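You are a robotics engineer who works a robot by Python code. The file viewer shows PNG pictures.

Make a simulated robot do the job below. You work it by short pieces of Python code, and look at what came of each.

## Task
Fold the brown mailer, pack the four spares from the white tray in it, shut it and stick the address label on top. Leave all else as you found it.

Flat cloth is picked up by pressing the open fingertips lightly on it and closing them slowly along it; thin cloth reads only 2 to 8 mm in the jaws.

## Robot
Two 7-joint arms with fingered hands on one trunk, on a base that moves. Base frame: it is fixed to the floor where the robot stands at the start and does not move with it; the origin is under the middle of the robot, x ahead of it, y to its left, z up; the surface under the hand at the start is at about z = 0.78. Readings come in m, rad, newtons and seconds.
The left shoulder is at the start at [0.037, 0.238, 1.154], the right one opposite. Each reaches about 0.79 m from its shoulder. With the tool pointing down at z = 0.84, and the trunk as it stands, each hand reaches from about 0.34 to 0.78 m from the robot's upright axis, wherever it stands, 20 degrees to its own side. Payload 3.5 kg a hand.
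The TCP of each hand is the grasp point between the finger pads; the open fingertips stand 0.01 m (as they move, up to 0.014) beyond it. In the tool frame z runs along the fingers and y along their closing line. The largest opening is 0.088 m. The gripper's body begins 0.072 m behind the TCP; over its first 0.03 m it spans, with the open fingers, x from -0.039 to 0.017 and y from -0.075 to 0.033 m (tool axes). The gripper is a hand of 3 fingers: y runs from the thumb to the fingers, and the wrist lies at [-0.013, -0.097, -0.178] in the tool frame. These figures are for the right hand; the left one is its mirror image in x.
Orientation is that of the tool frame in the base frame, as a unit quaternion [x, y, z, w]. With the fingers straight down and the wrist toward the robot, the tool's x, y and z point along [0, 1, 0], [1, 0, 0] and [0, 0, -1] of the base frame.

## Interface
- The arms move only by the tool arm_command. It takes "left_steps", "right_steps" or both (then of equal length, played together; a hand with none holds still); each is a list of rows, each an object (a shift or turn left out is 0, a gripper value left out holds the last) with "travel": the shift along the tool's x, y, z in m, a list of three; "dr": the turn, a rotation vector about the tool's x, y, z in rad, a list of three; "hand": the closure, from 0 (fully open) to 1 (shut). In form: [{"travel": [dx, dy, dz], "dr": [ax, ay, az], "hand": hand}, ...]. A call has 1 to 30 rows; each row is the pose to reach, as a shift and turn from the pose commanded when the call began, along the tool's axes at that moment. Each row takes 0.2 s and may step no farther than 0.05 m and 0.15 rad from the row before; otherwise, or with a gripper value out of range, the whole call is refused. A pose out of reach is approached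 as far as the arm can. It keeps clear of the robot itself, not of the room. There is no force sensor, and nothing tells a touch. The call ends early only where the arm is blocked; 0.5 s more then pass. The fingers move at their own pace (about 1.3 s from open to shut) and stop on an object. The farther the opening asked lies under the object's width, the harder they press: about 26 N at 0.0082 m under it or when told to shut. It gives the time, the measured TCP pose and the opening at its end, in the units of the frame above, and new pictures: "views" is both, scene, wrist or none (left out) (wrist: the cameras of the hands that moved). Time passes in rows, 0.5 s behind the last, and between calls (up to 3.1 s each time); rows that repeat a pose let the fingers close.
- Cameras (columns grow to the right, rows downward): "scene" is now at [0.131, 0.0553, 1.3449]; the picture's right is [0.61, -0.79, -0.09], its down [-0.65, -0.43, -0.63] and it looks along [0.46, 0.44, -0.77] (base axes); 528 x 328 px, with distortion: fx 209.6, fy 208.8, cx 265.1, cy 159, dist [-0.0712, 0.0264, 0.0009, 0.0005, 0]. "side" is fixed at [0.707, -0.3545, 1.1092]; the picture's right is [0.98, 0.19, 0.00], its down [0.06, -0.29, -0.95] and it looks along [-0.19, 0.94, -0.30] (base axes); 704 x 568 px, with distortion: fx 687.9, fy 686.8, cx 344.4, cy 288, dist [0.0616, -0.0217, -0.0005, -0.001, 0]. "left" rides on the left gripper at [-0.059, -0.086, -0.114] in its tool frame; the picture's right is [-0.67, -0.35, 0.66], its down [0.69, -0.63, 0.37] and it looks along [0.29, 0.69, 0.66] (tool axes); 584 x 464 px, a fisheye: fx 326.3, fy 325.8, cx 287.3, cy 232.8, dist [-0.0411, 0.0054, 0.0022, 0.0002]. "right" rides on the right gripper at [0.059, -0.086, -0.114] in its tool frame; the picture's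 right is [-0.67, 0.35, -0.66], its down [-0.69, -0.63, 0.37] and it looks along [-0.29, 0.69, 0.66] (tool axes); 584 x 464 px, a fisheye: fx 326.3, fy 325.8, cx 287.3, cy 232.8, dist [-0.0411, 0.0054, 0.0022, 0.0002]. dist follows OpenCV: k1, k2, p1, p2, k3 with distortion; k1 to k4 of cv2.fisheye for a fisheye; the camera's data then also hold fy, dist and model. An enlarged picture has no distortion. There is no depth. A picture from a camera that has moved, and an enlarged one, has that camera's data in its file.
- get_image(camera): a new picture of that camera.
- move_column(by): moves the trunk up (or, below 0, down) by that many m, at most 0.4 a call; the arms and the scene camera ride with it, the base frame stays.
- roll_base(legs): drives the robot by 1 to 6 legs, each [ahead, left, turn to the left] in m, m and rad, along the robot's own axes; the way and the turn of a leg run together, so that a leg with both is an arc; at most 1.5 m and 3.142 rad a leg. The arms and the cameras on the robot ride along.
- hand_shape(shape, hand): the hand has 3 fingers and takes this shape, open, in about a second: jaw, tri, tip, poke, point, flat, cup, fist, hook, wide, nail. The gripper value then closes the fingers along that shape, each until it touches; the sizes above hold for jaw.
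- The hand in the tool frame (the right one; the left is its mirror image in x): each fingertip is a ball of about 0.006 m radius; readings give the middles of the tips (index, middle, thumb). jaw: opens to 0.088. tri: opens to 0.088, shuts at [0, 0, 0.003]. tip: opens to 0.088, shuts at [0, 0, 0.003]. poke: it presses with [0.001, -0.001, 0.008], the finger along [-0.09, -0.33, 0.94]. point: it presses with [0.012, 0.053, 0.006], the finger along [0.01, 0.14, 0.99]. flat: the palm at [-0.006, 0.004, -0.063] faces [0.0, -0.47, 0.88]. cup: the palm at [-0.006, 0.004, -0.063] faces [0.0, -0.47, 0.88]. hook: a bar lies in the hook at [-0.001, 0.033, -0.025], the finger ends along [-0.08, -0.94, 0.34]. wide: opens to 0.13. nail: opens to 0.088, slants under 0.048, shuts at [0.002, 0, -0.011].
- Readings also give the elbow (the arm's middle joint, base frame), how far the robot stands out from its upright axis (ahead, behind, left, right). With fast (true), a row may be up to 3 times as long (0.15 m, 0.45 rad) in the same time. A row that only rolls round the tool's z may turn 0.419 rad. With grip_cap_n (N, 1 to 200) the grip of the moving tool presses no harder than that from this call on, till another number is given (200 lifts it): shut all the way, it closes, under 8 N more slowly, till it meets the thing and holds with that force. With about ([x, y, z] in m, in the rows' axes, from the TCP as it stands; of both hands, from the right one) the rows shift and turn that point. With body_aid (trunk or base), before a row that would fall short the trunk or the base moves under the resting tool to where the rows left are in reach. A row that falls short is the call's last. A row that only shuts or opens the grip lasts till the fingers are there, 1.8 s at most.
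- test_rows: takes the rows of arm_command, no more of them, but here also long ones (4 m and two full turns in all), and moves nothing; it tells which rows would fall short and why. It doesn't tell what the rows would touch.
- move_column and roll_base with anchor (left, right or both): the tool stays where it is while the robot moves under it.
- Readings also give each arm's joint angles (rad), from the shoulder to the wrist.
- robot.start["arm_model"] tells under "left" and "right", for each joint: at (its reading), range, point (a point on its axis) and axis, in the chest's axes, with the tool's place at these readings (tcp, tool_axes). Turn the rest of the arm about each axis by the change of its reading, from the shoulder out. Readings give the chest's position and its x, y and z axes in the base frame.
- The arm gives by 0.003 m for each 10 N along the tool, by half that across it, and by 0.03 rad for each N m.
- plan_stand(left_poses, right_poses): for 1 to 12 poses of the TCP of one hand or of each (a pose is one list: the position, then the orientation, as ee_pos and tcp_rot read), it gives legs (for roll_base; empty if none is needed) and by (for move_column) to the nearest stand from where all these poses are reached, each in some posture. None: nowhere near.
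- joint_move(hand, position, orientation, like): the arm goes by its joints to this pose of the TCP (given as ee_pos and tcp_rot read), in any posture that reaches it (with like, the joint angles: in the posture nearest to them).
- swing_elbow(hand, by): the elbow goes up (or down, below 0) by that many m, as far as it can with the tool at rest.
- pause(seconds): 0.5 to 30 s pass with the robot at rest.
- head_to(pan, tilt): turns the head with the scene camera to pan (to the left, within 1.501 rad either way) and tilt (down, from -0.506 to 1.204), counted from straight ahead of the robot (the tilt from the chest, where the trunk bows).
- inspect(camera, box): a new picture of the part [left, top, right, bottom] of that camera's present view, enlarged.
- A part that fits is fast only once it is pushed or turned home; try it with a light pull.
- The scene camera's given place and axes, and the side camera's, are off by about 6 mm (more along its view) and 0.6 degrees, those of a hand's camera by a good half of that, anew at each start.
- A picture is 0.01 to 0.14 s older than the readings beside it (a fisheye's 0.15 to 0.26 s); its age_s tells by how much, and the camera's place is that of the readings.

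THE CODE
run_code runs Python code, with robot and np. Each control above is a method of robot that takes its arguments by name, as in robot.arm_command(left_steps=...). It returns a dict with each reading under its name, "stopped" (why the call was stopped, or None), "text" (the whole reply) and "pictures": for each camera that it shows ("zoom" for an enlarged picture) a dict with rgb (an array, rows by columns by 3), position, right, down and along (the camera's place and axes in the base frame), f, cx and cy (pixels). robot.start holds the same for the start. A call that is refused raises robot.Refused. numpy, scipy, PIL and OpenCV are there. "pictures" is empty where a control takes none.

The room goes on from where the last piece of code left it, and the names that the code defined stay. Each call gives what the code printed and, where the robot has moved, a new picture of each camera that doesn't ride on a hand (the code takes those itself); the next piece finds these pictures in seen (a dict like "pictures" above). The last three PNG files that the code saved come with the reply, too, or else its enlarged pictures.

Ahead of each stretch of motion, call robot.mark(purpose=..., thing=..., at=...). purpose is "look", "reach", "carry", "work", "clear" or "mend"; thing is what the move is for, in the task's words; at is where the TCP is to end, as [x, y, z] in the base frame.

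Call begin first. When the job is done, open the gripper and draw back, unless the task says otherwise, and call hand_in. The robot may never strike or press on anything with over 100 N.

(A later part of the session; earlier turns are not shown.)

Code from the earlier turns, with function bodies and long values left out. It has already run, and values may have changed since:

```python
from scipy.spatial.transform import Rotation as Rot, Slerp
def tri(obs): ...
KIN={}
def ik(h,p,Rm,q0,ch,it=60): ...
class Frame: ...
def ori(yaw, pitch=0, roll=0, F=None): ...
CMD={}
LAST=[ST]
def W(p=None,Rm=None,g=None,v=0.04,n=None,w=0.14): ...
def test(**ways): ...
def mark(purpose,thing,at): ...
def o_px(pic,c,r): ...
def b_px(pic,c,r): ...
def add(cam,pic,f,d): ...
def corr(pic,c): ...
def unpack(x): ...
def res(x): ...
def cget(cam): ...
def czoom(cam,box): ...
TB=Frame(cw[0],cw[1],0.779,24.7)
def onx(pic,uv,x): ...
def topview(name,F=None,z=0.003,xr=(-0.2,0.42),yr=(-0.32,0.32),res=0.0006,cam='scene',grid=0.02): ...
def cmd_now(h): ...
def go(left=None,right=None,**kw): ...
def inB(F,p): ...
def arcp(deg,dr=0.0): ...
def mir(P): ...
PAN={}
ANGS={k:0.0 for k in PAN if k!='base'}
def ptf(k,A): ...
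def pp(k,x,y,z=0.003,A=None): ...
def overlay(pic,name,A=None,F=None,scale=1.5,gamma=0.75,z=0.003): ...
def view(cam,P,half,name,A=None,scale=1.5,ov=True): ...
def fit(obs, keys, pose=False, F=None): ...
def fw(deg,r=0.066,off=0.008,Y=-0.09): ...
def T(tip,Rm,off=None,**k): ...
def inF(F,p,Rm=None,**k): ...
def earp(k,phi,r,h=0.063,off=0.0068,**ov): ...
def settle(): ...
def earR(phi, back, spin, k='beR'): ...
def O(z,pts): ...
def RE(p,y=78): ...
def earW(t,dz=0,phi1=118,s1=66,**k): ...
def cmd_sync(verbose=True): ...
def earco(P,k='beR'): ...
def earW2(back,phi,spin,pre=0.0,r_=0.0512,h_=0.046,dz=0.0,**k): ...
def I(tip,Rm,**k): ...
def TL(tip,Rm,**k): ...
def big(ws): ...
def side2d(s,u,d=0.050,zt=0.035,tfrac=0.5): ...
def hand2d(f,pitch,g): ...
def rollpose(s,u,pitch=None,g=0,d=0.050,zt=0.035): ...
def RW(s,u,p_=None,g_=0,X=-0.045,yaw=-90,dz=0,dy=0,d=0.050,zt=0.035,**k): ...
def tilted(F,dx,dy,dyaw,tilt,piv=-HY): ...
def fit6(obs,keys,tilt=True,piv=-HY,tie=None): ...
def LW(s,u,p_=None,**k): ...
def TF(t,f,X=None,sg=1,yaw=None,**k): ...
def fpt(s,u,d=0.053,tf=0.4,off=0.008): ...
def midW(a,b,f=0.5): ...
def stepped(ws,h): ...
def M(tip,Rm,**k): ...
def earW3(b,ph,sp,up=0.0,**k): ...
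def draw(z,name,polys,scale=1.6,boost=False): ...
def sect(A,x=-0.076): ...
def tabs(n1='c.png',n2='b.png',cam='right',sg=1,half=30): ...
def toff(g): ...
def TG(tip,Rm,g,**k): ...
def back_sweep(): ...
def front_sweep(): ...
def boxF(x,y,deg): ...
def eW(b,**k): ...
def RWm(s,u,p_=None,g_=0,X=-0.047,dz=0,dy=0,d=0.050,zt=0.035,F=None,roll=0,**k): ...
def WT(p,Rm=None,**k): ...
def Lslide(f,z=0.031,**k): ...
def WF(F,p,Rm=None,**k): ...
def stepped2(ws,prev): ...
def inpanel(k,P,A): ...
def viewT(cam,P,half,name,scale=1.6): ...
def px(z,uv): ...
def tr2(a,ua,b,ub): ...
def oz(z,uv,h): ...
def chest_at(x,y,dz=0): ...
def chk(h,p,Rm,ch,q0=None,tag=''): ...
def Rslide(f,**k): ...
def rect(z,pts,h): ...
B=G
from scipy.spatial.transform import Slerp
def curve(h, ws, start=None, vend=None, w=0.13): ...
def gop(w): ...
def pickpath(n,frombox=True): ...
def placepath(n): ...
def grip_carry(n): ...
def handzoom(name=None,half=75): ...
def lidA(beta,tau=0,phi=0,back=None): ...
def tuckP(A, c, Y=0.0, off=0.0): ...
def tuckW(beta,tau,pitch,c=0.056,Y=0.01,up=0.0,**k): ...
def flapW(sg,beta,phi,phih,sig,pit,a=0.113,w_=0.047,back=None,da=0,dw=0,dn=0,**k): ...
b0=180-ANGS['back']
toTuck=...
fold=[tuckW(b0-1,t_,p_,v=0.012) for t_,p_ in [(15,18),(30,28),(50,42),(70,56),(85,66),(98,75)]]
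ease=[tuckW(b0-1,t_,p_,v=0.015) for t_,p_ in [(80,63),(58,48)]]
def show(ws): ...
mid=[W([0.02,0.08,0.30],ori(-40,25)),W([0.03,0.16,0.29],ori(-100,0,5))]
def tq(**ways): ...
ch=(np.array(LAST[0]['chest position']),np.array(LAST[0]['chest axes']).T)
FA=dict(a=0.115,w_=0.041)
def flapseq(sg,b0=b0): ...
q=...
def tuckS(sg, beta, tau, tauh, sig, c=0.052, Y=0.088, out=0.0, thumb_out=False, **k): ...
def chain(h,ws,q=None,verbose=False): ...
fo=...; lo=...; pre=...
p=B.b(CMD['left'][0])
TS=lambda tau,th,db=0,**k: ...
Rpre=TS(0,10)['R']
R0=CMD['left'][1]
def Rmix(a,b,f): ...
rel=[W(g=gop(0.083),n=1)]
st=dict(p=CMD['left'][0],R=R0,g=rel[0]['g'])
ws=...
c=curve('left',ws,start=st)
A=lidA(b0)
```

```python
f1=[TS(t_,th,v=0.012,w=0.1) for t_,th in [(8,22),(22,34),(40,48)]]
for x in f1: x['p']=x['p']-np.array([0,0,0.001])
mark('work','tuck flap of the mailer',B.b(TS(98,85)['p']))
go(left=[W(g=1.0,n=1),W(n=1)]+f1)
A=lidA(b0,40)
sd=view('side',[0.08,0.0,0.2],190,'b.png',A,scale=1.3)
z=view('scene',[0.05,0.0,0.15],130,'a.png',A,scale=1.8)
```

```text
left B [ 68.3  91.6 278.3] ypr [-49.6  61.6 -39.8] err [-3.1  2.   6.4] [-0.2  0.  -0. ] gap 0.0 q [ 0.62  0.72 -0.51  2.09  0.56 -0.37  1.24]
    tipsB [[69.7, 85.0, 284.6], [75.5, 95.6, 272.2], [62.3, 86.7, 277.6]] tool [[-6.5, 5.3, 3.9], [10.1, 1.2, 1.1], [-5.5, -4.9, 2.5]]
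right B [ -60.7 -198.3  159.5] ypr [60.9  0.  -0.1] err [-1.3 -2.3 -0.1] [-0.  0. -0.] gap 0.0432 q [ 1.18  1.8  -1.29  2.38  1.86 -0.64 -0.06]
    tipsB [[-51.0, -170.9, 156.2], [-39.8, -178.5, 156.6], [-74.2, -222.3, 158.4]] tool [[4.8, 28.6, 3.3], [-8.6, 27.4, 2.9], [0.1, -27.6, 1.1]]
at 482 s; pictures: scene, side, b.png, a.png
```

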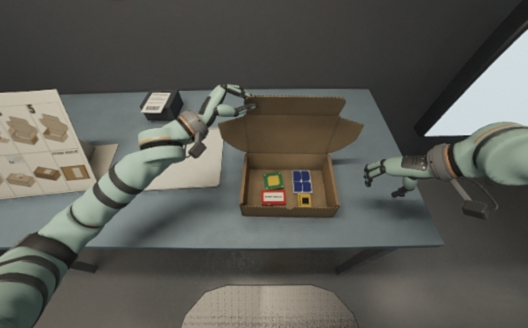

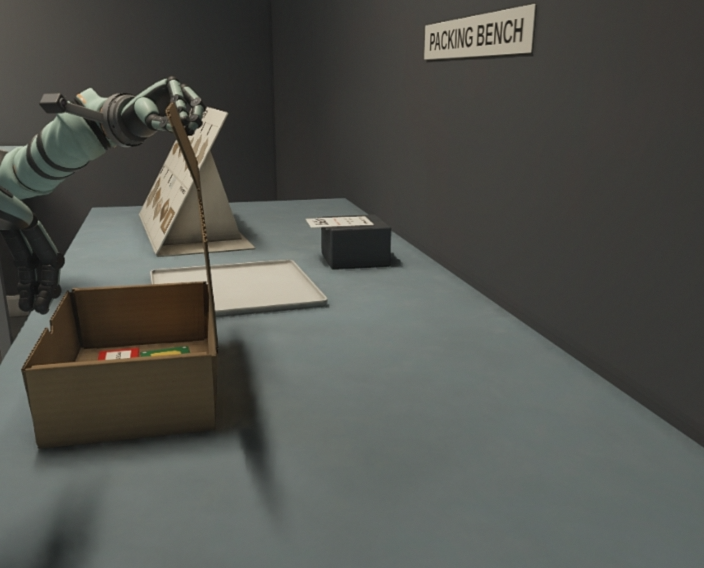

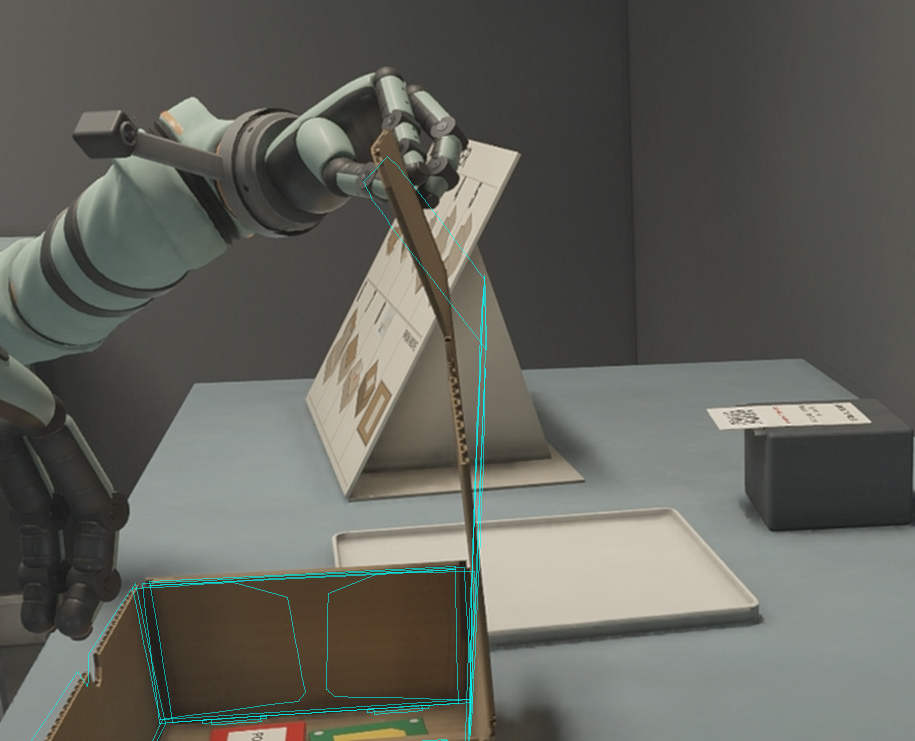

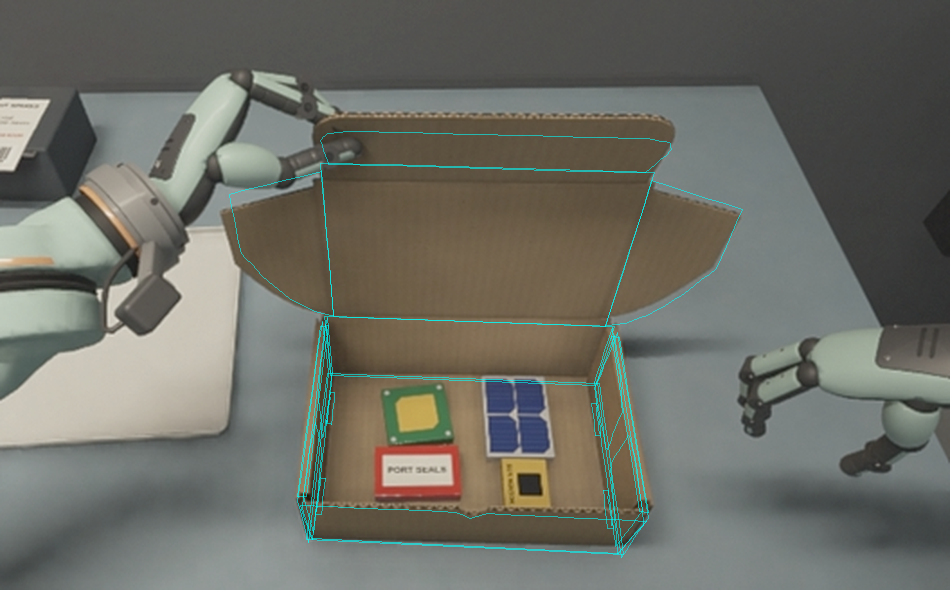

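```python
f2=[TS(t_,th,db=db,v=0.008,w=0.08) for t_,th,db in [(55,54,1),(70,64,2),(85,76,3),(98,86,3)]]
print(tq(left=f2))
go(left=f2)
A=lidA(b0-3,98)
sd=view('side',[0.05,0.0,0.17],190,'b.png',A,scale=1.3)
z=view('scene',[0.05,0.0,0.15],130,'a.png',A,scale=1.8)
```

```text
every row is in reach
left B [ 40.3  90.3 230. ] ypr [-59.8  87.4  -5.1] err [-1.3  0.7  3.4] [-0.3 -0.7  0.1] gap 0.0 q [ 0.44  0.55 -0.56  1.8  -0.05  0.61  0.6 ]
    tipsB [[37.2, 83.7, 235.7], [52.3, 92.8, 236.2], [40.0, 87.9, 225.8]] tool [[-6.5, 5.3, 3.9], [11.0, 7.4, 3.5], [-1.1, -4.2, 2.1]]
right B [ -60.8 -197.1  159.4] ypr [60.9 -0.1 -0.1] err [-1.4 -1.1 -0.2] [-0.1  0.1 -0. ] gap 0.0432 q [ 1.18  1.8  -1.29  2.38  1.86 -0.64 -0.06]
    tipsB [[-51.1, -169.8, 156.0], [-39.9, -177.4, 156.5], [-74.3, -221.2, 158.4]] tool [[4.8, 28.6, 3.3], [-8.6, 27.4, 2.9], [0.1, -27.6, 1.1]]
at 485 s; pictures: scene, side, b.png, a.png
```

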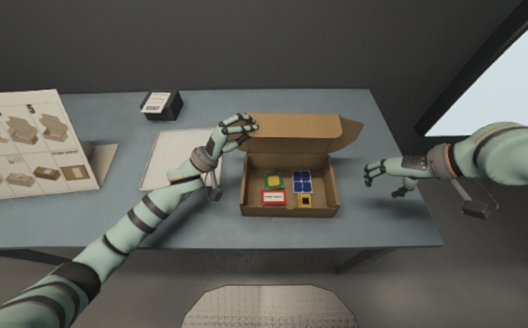

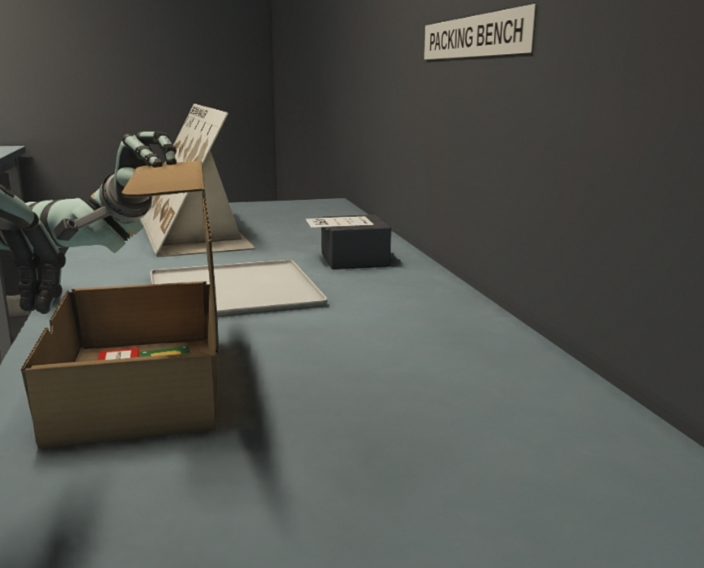

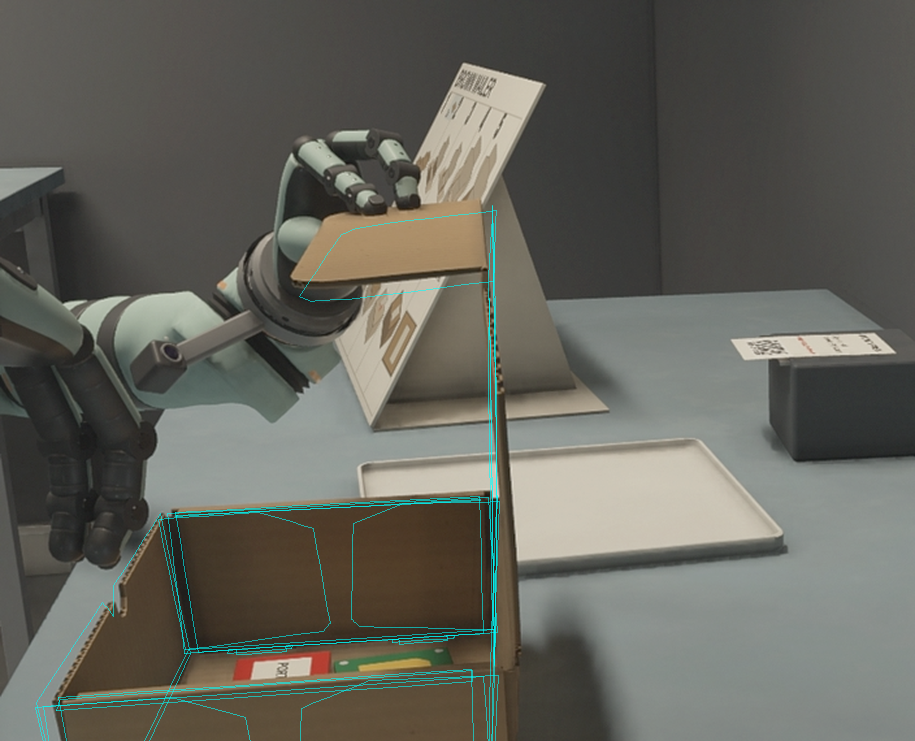

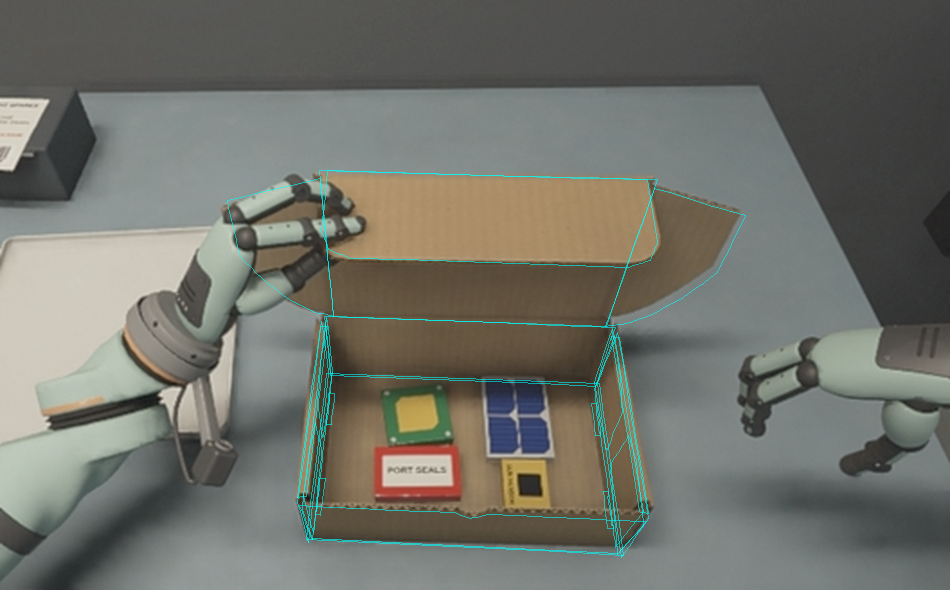

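```python
e1=[TS(t_,th,db=2,v=0.014,w=0.12) for t_,th in [(78,70),(56,52)]]
for x in e1: x['p']=x['p']+np.array([0,0,0.003])
e2=[W(g=gop(0.04),n=1),TS(52,48,db=2,out=0.06,v=0.03)]
e2[1]['p']=e2[1]['p']+np.array([0,0,0.005])
mark('clear','tuck flap of the mailer',B.b(e2[1]['p']))
go(left=e1+e2)
A=lidA(b0-1,50)
sd=view('side',[0.04,0.0,0.13],230,'b.png',A,scale=1.3)
z=view('scene',[0.05,0.0,0.15],130,'a.png',A,scale=1.8)
zr=view('right',[0.05,0.0,0.1],200,'c.png',A,scale=1.5)
```

```text
left B [ 36.9 143.4 289.3] ypr [-50.6  63.  -38.2] err [ 1.   1.8 -2.3] [-0.   0.1 -0.1] gap 0.0397 q [ 0.5   0.91 -0.41  2.22  0.62 -0.28  1.23]
    tipsB [[53.4, 138.9, 309.4], [62.1, 145.9, 299.7], [19.0, 141.3, 269.9]] tool [[-4.7, 25.8, 2.5], [10.1, 25.3, 2.9], [0.1, -26.4, 2.5]]
right B [ -59.7 -196.8  159.5] ypr [60.9 -0.1 -0.1] err [-0.3 -0.8 -0.1] [-0.1  0.1 -0. ] gap 0.0432 q [ 1.18  1.8  -1.29  2.38  1.86 -0.64 -0.06]
    tipsB [[-50.0, -169.5, 156.1], [-38.8, -177.1, 156.6], [-73.2, -220.9, 158.5]] tool [[4.8, 28.6, 3.3], [-8.6, 27.4, 2.9], [0.1, -27.6, 1.1]]
at 488 s; pictures: scene, side, b.png, a.png, c.png
```

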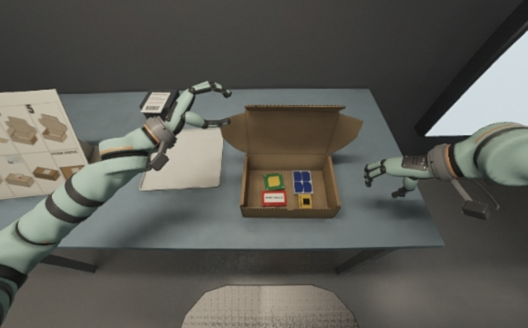

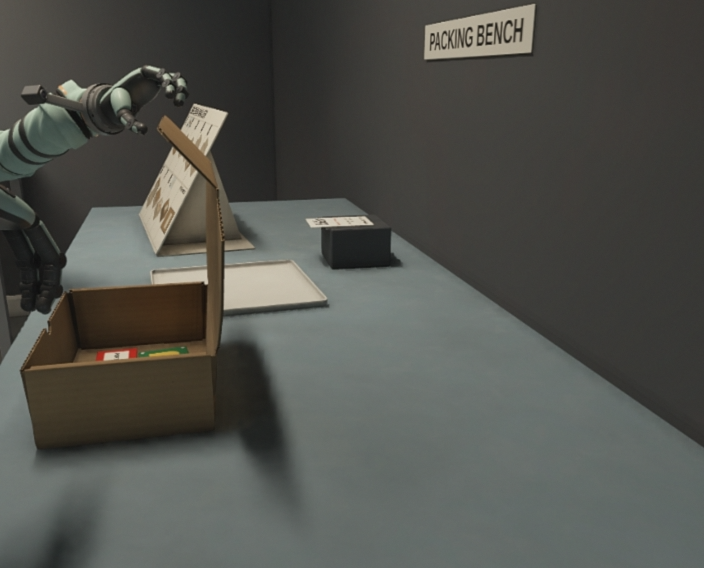

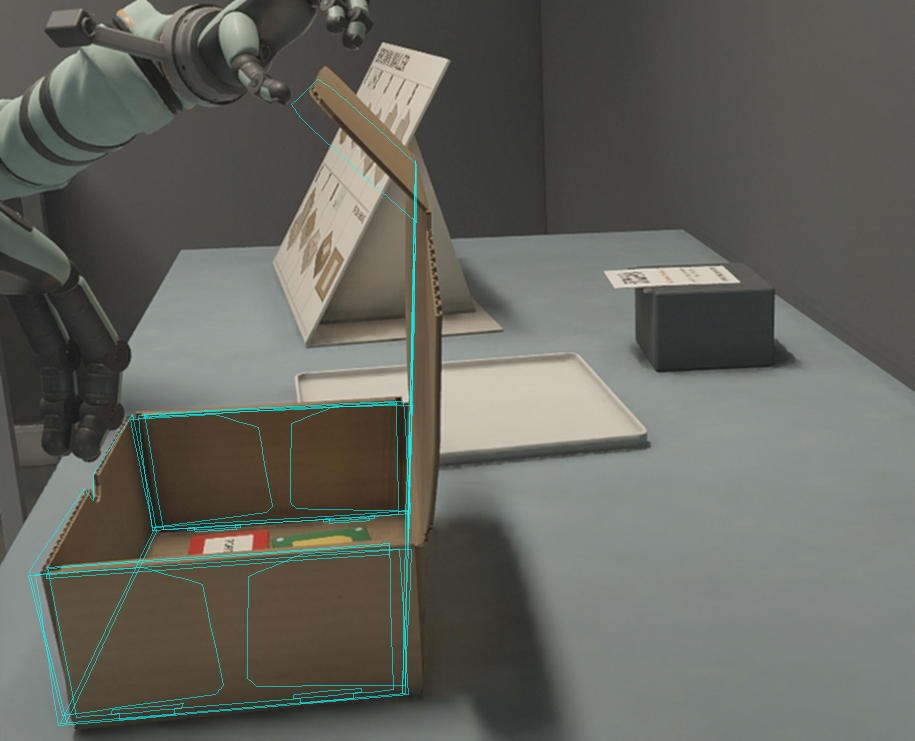

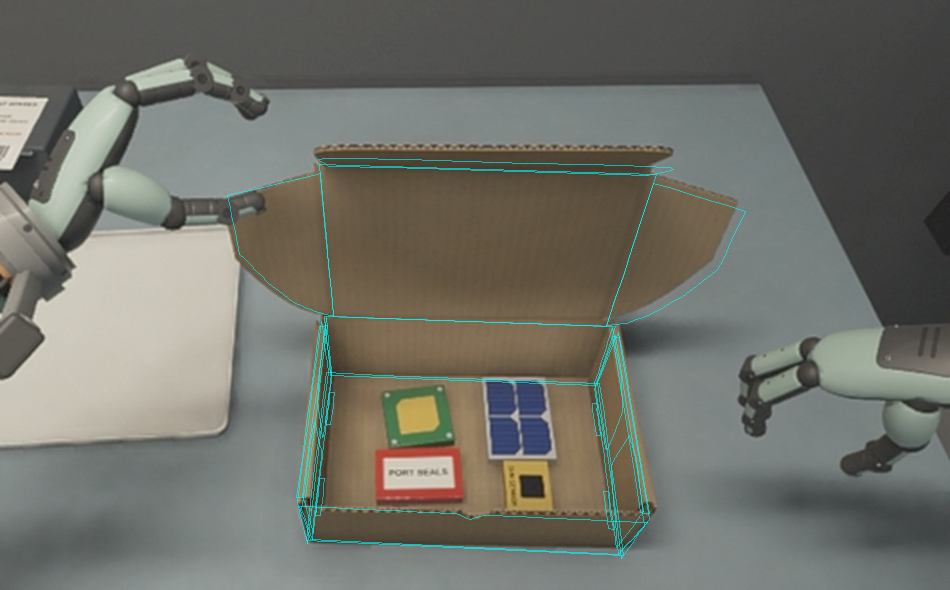

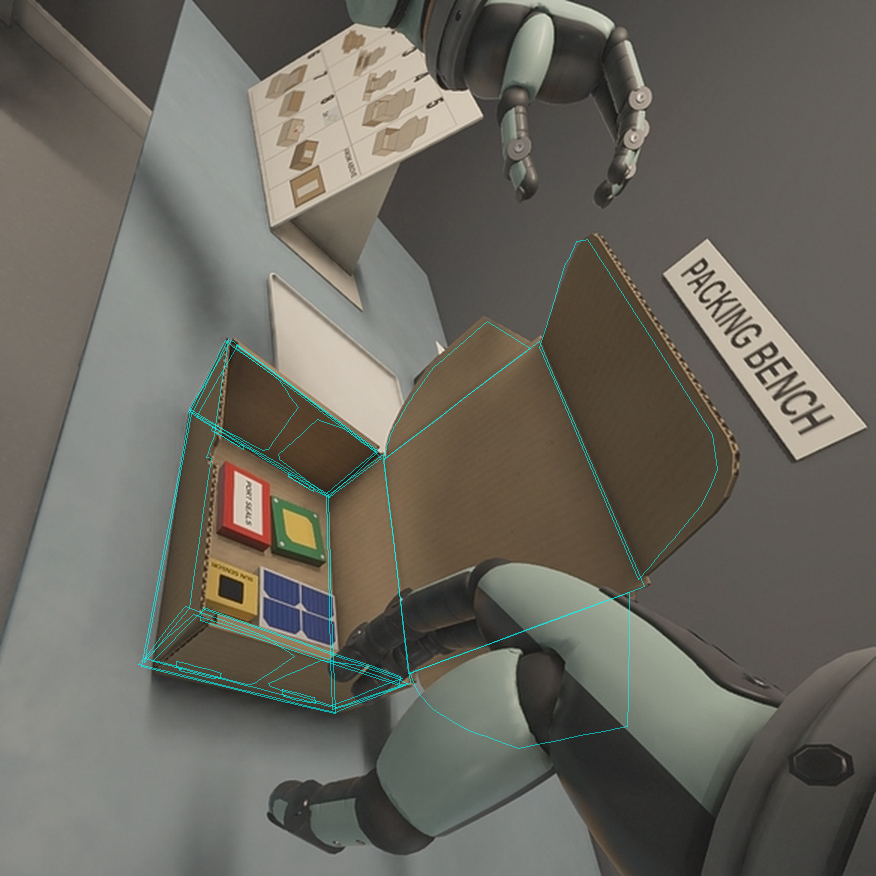

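```python
ANGS.update(tuck=46,lid=1)
ob=O(sd,[(75,726,'base',-0.0805,-0.125,0),(422,694,'base',0.0805,-0.125,0),(45,571,'front',-0.1565,-0.12,0.0015),(429,211,'lid',0.309,-0.1125,0.0015),(439,315,'dR',0.2803,-0.1804,0.0015),(311,90,'tuck',0.382,-0.086,0.0015),(325,67,'tuck',0.382,0.086,0.0015)])
ob+=O(z,[(303,506,'front',-0.1565,0.12,0.0015),(650,513,'front',-0.1565,-0.12,0.0015),(226,196,'dL',0.2803,0.1804,0.0015),(738,201,'dR',0.2803,-0.1804,0.0015),(655,169,'lid',0.309,-0.1125,0.0015),(627,549,'base',-0.0805,-0.125,0),(311,542,'base',-0.0805,0.125,0)])
ob+=O(zr,[(485,316,'dL',0.2803,0.1804,0.0015),(541,337,'lid',0.309,0.1125,0.0015),(650,580,'lid',0.309,-0.1125,0.0015),(595,234,'tuck',0.382,0.086,0.0015),(738,455,'tuck',0.382,-0.086,0.0015),(227,340,'front',-0.1565,0.12,0.0015),(152,668,'base',-0.0805,-0.125,0)])
A,G=fit(ob,['front','back','lid','tuck'],pose=True); B=G; ANGS.update({k:A[k] for k in ['front','back','lid','tuck']}); print(TB.b(B.o),B.deg-TB.deg)
print(np.round(B.b(tri([(sd,px(sd,(429,211))),(z,px(z,(655,169))),(zr,px(zr,(650,580)))])[0])*1000,1),np.round(pp('lid',0.309,-0.1125,0.0015)*1000,1))
print(np.round(B.b(tri([(sd,px(sd,(439,315))),(z,px(z,(738,201)))])[0])*1000,1),np.round(pp('dR',0.2803,-0.1804,0.0015)*1000,1))
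print(np.round(B.b(tri([(zr,px(zr,(485,316))),(z,px(z,(226,196)))])[0])*1000,1),np.round(pp('dL',0.2803,0.1804,0.0015)*1000,1))
overlay(sd,'b.png',scale=1.3); overlay(z,'a.png',scale=1.8); overlay(zr,'c.png',scale=1.5)
```

```text
fit {'front': np.float64(85.9), 'back': np.float64(84.9), 'lid': np.float64(1.4), 'tuck': np.float64(44.5)} pose [4.3 0.1 1.7] res [ -0.4   5.    2.9   1.9  -0.    1.2   1.6   7.2  -1.6   1.4   2.7   1.4
   0.8   1.8  -0.    0.4  -0.4  -0.   -1.6   0.7  -0.3   0.5  -2.6  -0.9
  -0.1   0.   -2.1   0.6   0.4   1.8  -1.9   1.4  -1.8   4.3   3.3   1.6
  -3.2 -12.6   0.8  -0.1  -1.6   5.4]
[0.16379661 0.40609198 0.        ] -1.5827959200842479
[  93.  -112.6  234.1] [  95.8 -112.5  231.1]
[  94.6 -180.7  203. ] [  93.9 -180.4  202.4]
[ 91.3 177.9 204.4] [ 93.9 180.4 202.4]
at 488 s; pictures: b.png, a.png, c.png
```

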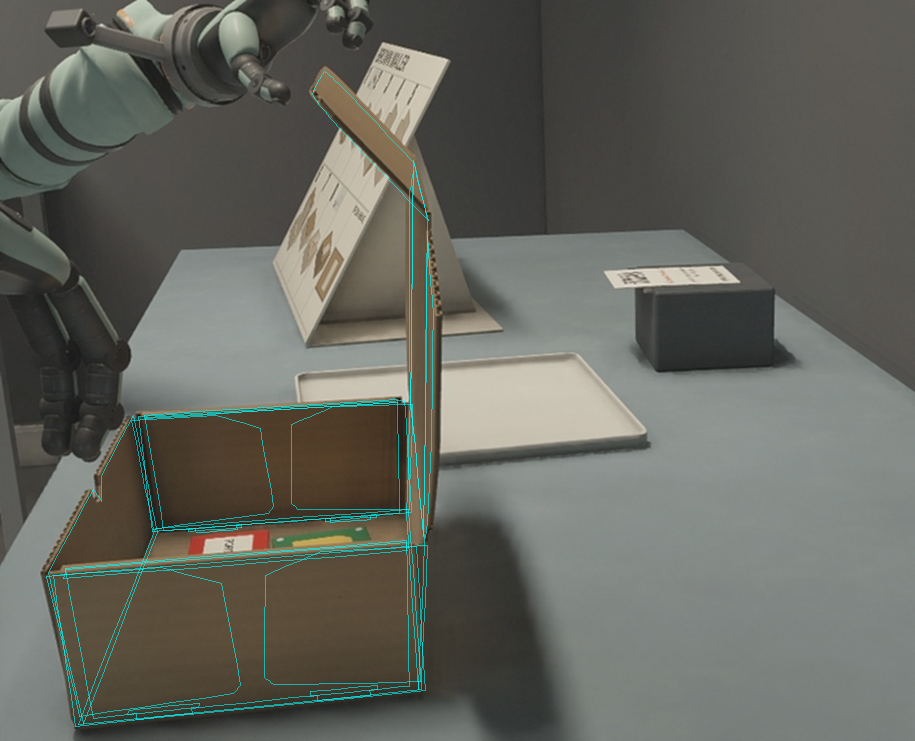

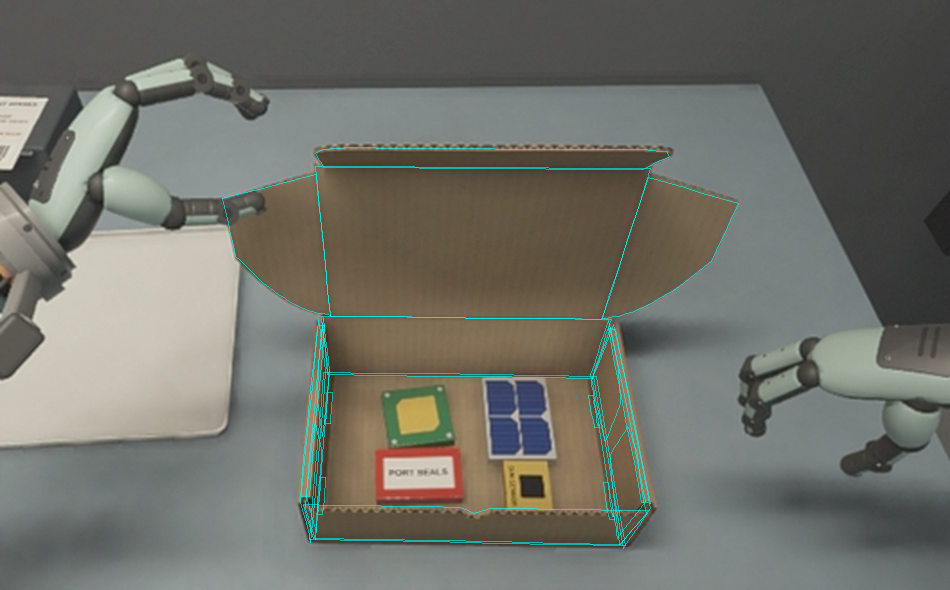

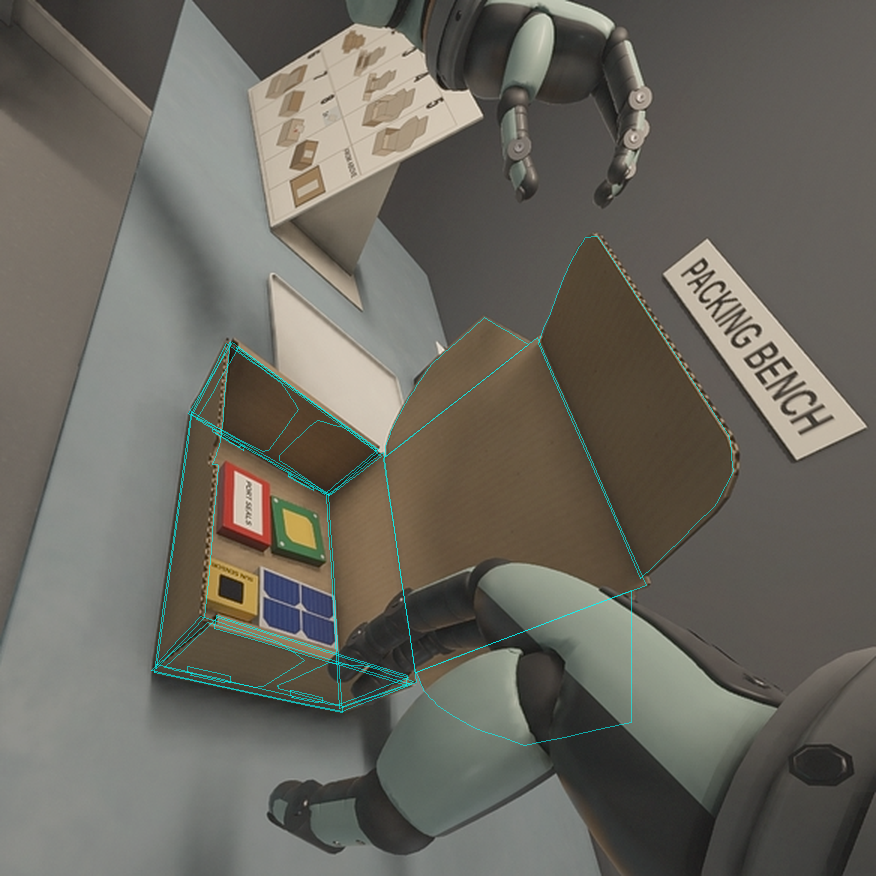

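```python
PAN['tuck']['pt']=(0.311,0); PAN['lid']['poly']=[(0.157,-0.1125),(0.157,0.1125),(0.311,0.1125),(0.311,-0.1125)]
PAN['tuck']['poly']=[(0.311 if x==0.309 else x+0.001,y) for x,y in PAN['tuck']['poly']]
b0=180-ANGS['back']-ANGS['lid']; print(b0)
FA=dict(a=0.113,w_=0.047)
def resample(c,h,n):
    P=[CMD[h][0]]+[x['p'] for x in c]; Rs=[CMD[h][1]]+[x['R'] for x in c]; t=np.linspace(0,1,len(P)); ts=np.linspace(0,1,n+1)[1:]
    sl=Slerp(t,Rot.from_matrix(np.array(Rs))); P=np.array(P)
    return [dict(c[min(int(np.ceil(s*len(c)-1e-9))-1,len(c)-1)],p=np.array([np.interp(s,t,P[:,i]) for i in range(3)]),R=sl(s).as_matrix()) for s in ts]
def both(cl,cr):
    n=max(len(cl),len(cr)); return (cl if len(cl)==n else resample(cl,'left',n)),(cr if len(cr)==n else resample(cr,'right',n))
def preflap(sg): return [flapW(sg,b0,4,32,20,-18,da=0.05,dw=0.018,g=gop(0.05),**FA),flapW(sg,b0,4,32,20,-18,v=0.016,**FA)]
pL=preflap(1); pR=preflap(-1); R0=CMD['left'][1]
wl=[W([0.05,0.175,0.288],Rmix(R0,pL[0]['R'],0.25)),W([0.083,0.187,0.27],Rmix(R0,pL[0]['R'],0.78))]+pL
wr=[W([-0.01,-0.205,0.235],ori(100,-6,-6)),W([0.06,-0.195,0.26],ori(132,-11,-13))]+pR
cl,cr=both(curve('left',wl,w=0.145),curve('right',wr,w=0.145)); print(len(cl)); print(tq(left=cl,right=cr))
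for x in cl[::3]:
    Rb=B.R.T@x['R']; print(np.round(B.b(x['p'])*1000),'wrist',np.round((B.b(x['p'])+Rb@[0.013,-0.097,-0.178])*1000),'cam',np.round((B.b(x['p'])+Rb@[-0.059,-0.086,-0.114])*1000))
```

```text
93.76053386576231
21
every row is in reach
[ 39. 151. 291.] wrist [-65. 325. 284.] cam [-90. 234. 305.]
[ 49. 174. 288.] wrist [-10. 367. 310.] cam [-59. 284. 302.]
[ 60. 180. 285.] wrist [ 43. 374. 345.] cam [-21. 310. 308.]
[ 71. 185. 280.] wrist [ 84. 359. 384.] cam [ 19. 324. 322.]
[ 81. 187. 272.] wrist [109. 325. 418.] cam [ 53. 323. 339.]
[ 89. 183. 258.] wrist [112. 275. 437.] cam [ 77. 305. 352.]
[ 91. 171. 228.] wrist [105. 239. 419.] cam [ 83. 282. 335.]
at 488 s; pictures: scene, side
```

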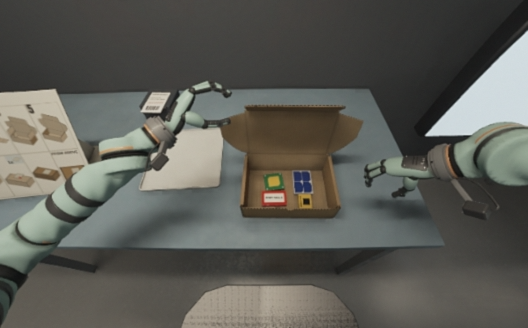

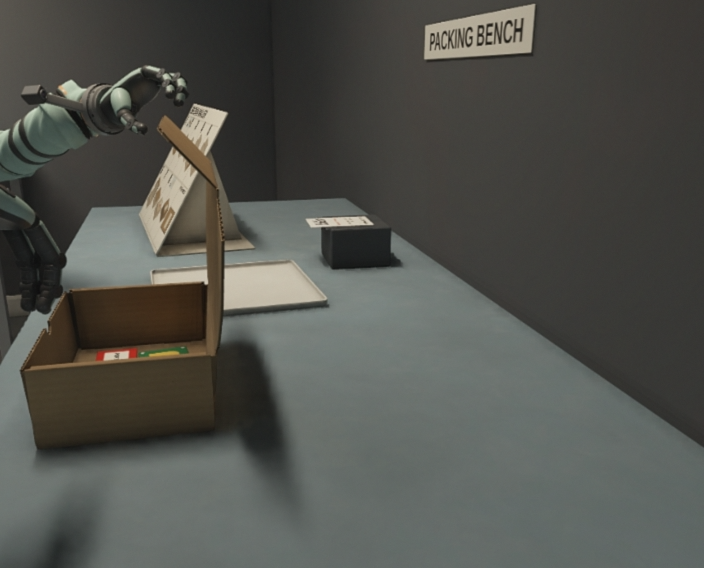

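```python
mark('reach','dust flaps of the lid',B.b(cl[-1]['p']))
go(left=cl,right=cr)
z=view('scene',[0.05,0.0,0.17],140,'a.png',scale=1.8)
zl=view('left',pp('dL',0.27,0.16),150,'b.png',scale=1.4)
zr=view('right',pp('dR',0.27,-0.16),150,'c.png',scale=1.4)
```

```text
left B [ 87.1 160.  195.7] ypr [-147.1  -14.8   17.8] err [-1.8  0.3  0.6] [ 0.2 -0.  -0.1] gap 0.0492 q [ 1.8   0.92 -1.66  1.48 -1.19  1.32  0.81]
    tipsB [[62.6, 145.9, 183.9], [69.8, 133.7, 188.1], [112.2, 178.0, 200.9]] tool [[-5.0, 30.0, 3.2], [9.8, 30.7, 3.4], [0.2, -31.2, 2.7]]
right B [  89.6 -158.8  194.7] ypr [147.  -14.6 -18.1] err [ 0.8  1.  -0.4] [ 0.1 -0.   0.1] gap 0.0483 q [ 1.36  1.14 -1.08  1.53  2.56 -1.72 -1.42]
    tipsB [[64.4, -144.2, 183.3], [71.2, -132.4, 187.2], [115.0, -177.2, 200.8]] tool [[5.0, 30.7, 2.7], [-9.1, 31.6, 3.0], [-0.4, -31.9, 1.8]]
at 494 s; pictures: scene, side, a.png, b.png, c.png
```

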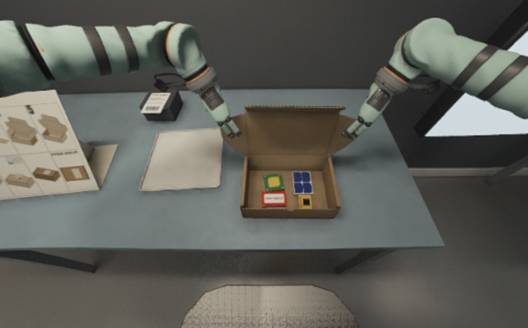

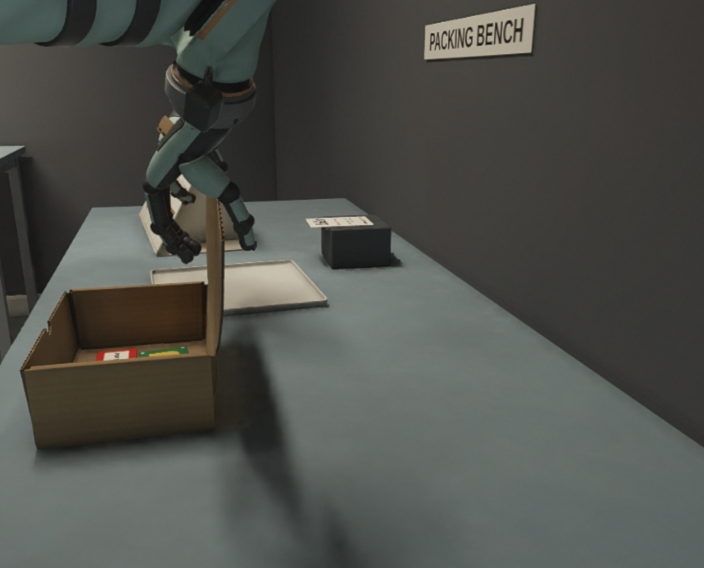

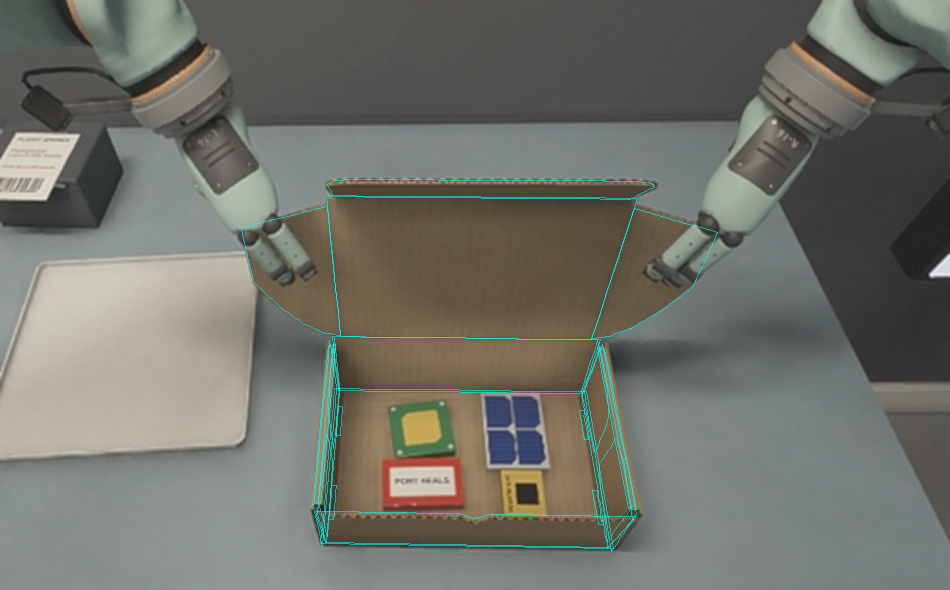

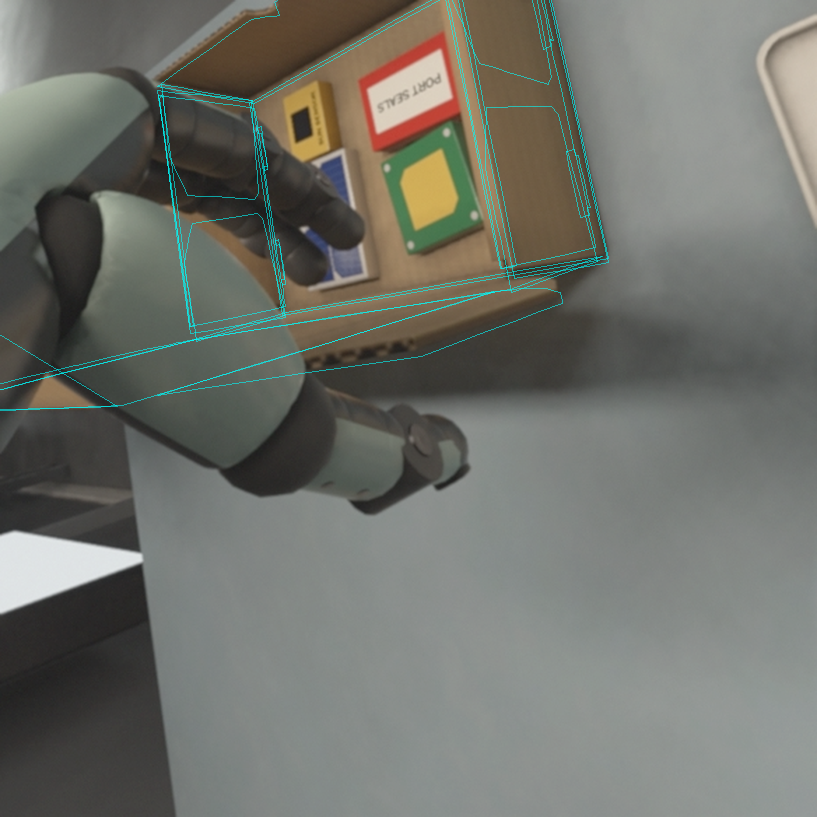

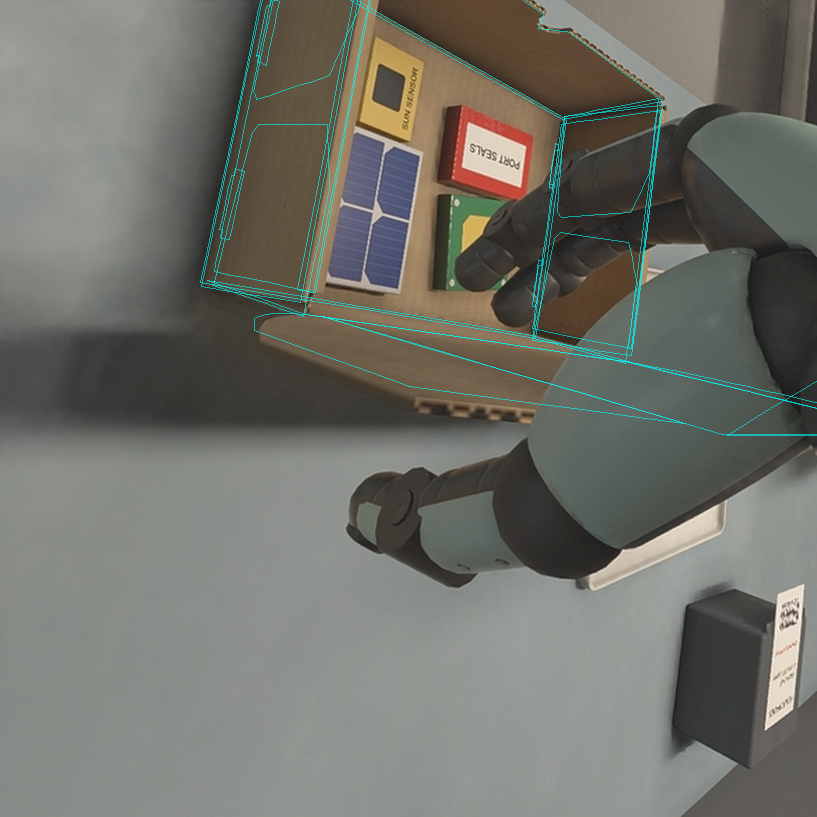

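```python
B=Frame(*B.o,B.deg+0.8)
FA=dict(a=0.110,w_=0.047)
def fseq(sg,L): return [flapW(sg,b0-db,ph,phh,sig,pt,v=0.007,w=0.09,**FA) for db,ph,phh,sig,pt in L]
L0=[(0,6,32,20,-18)]; L1=[(-1,20,46,19,-13),(-1,34,57,18,-8),(0,48,66,18,-3)]
mark('work','dust flaps of the lid',B.b(fseq(1,[(5,97,90,15,17)])[0]['p']))
go(left=fseq(1,L0)+[W(g=1.0,n=1),W(n=1)]+fseq(1,L1),right=fseq(-1,L0)+[W(g=1.0,n=1),W(n=1)]+fseq(-1,L1),grip_cap_n=200)
A=lidA(b0,44.5,48)
z=view('scene',[0.05,0.0,0.17],140,'a.png',A,scale=1.8)
zl=view('left',pp('dL',0.27,0.16,A=A),150,'b.png',A,scale=1.4)
zr=view('right',pp('dR',0.27,-0.16,A=A),150,'c.png',A,scale=1.4)
```

```text
left B [ 56. 145. 194.] ypr [-113.4   -1.2   14.5] err [-1.4  0.8 -0.3] [-0.2  0.2  0.1] gap 0.0017 q [ 1.74  1.05 -1.62  1.7  -1.08  0.98  1.49]
    tipsB [[52.9, 147.7, 191.9], [64.0, 137.0, 194.3], [60.8, 152.8, 192.8]] tool [[-4.4, -1.2, 1.1], [10.2, 4.2, 2.2], [0.9, -9.0, 1.7]]
right B [  57.5 -144.   193.6] ypr [113.6  -1.5 -14.4] err [ 0.1  0.2 -0.7] [-0.1  0.1 -0. ] gap 0.0038 q [ 1.29  1.26 -1.09  1.7   2.52 -1.36 -1.07]
    tipsB [[54.1, -145.8, 191.3], [63.9, -132.6, 193.9], [62.7, -150.4, 193.7]] tool [[4.3, -0.2, 1.3], [-10.2, 7.9, 2.1], [-2.2, -7.9, 0.7]]
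at 498 s; pictures: scene, side, a.png, b.png, c.png
```

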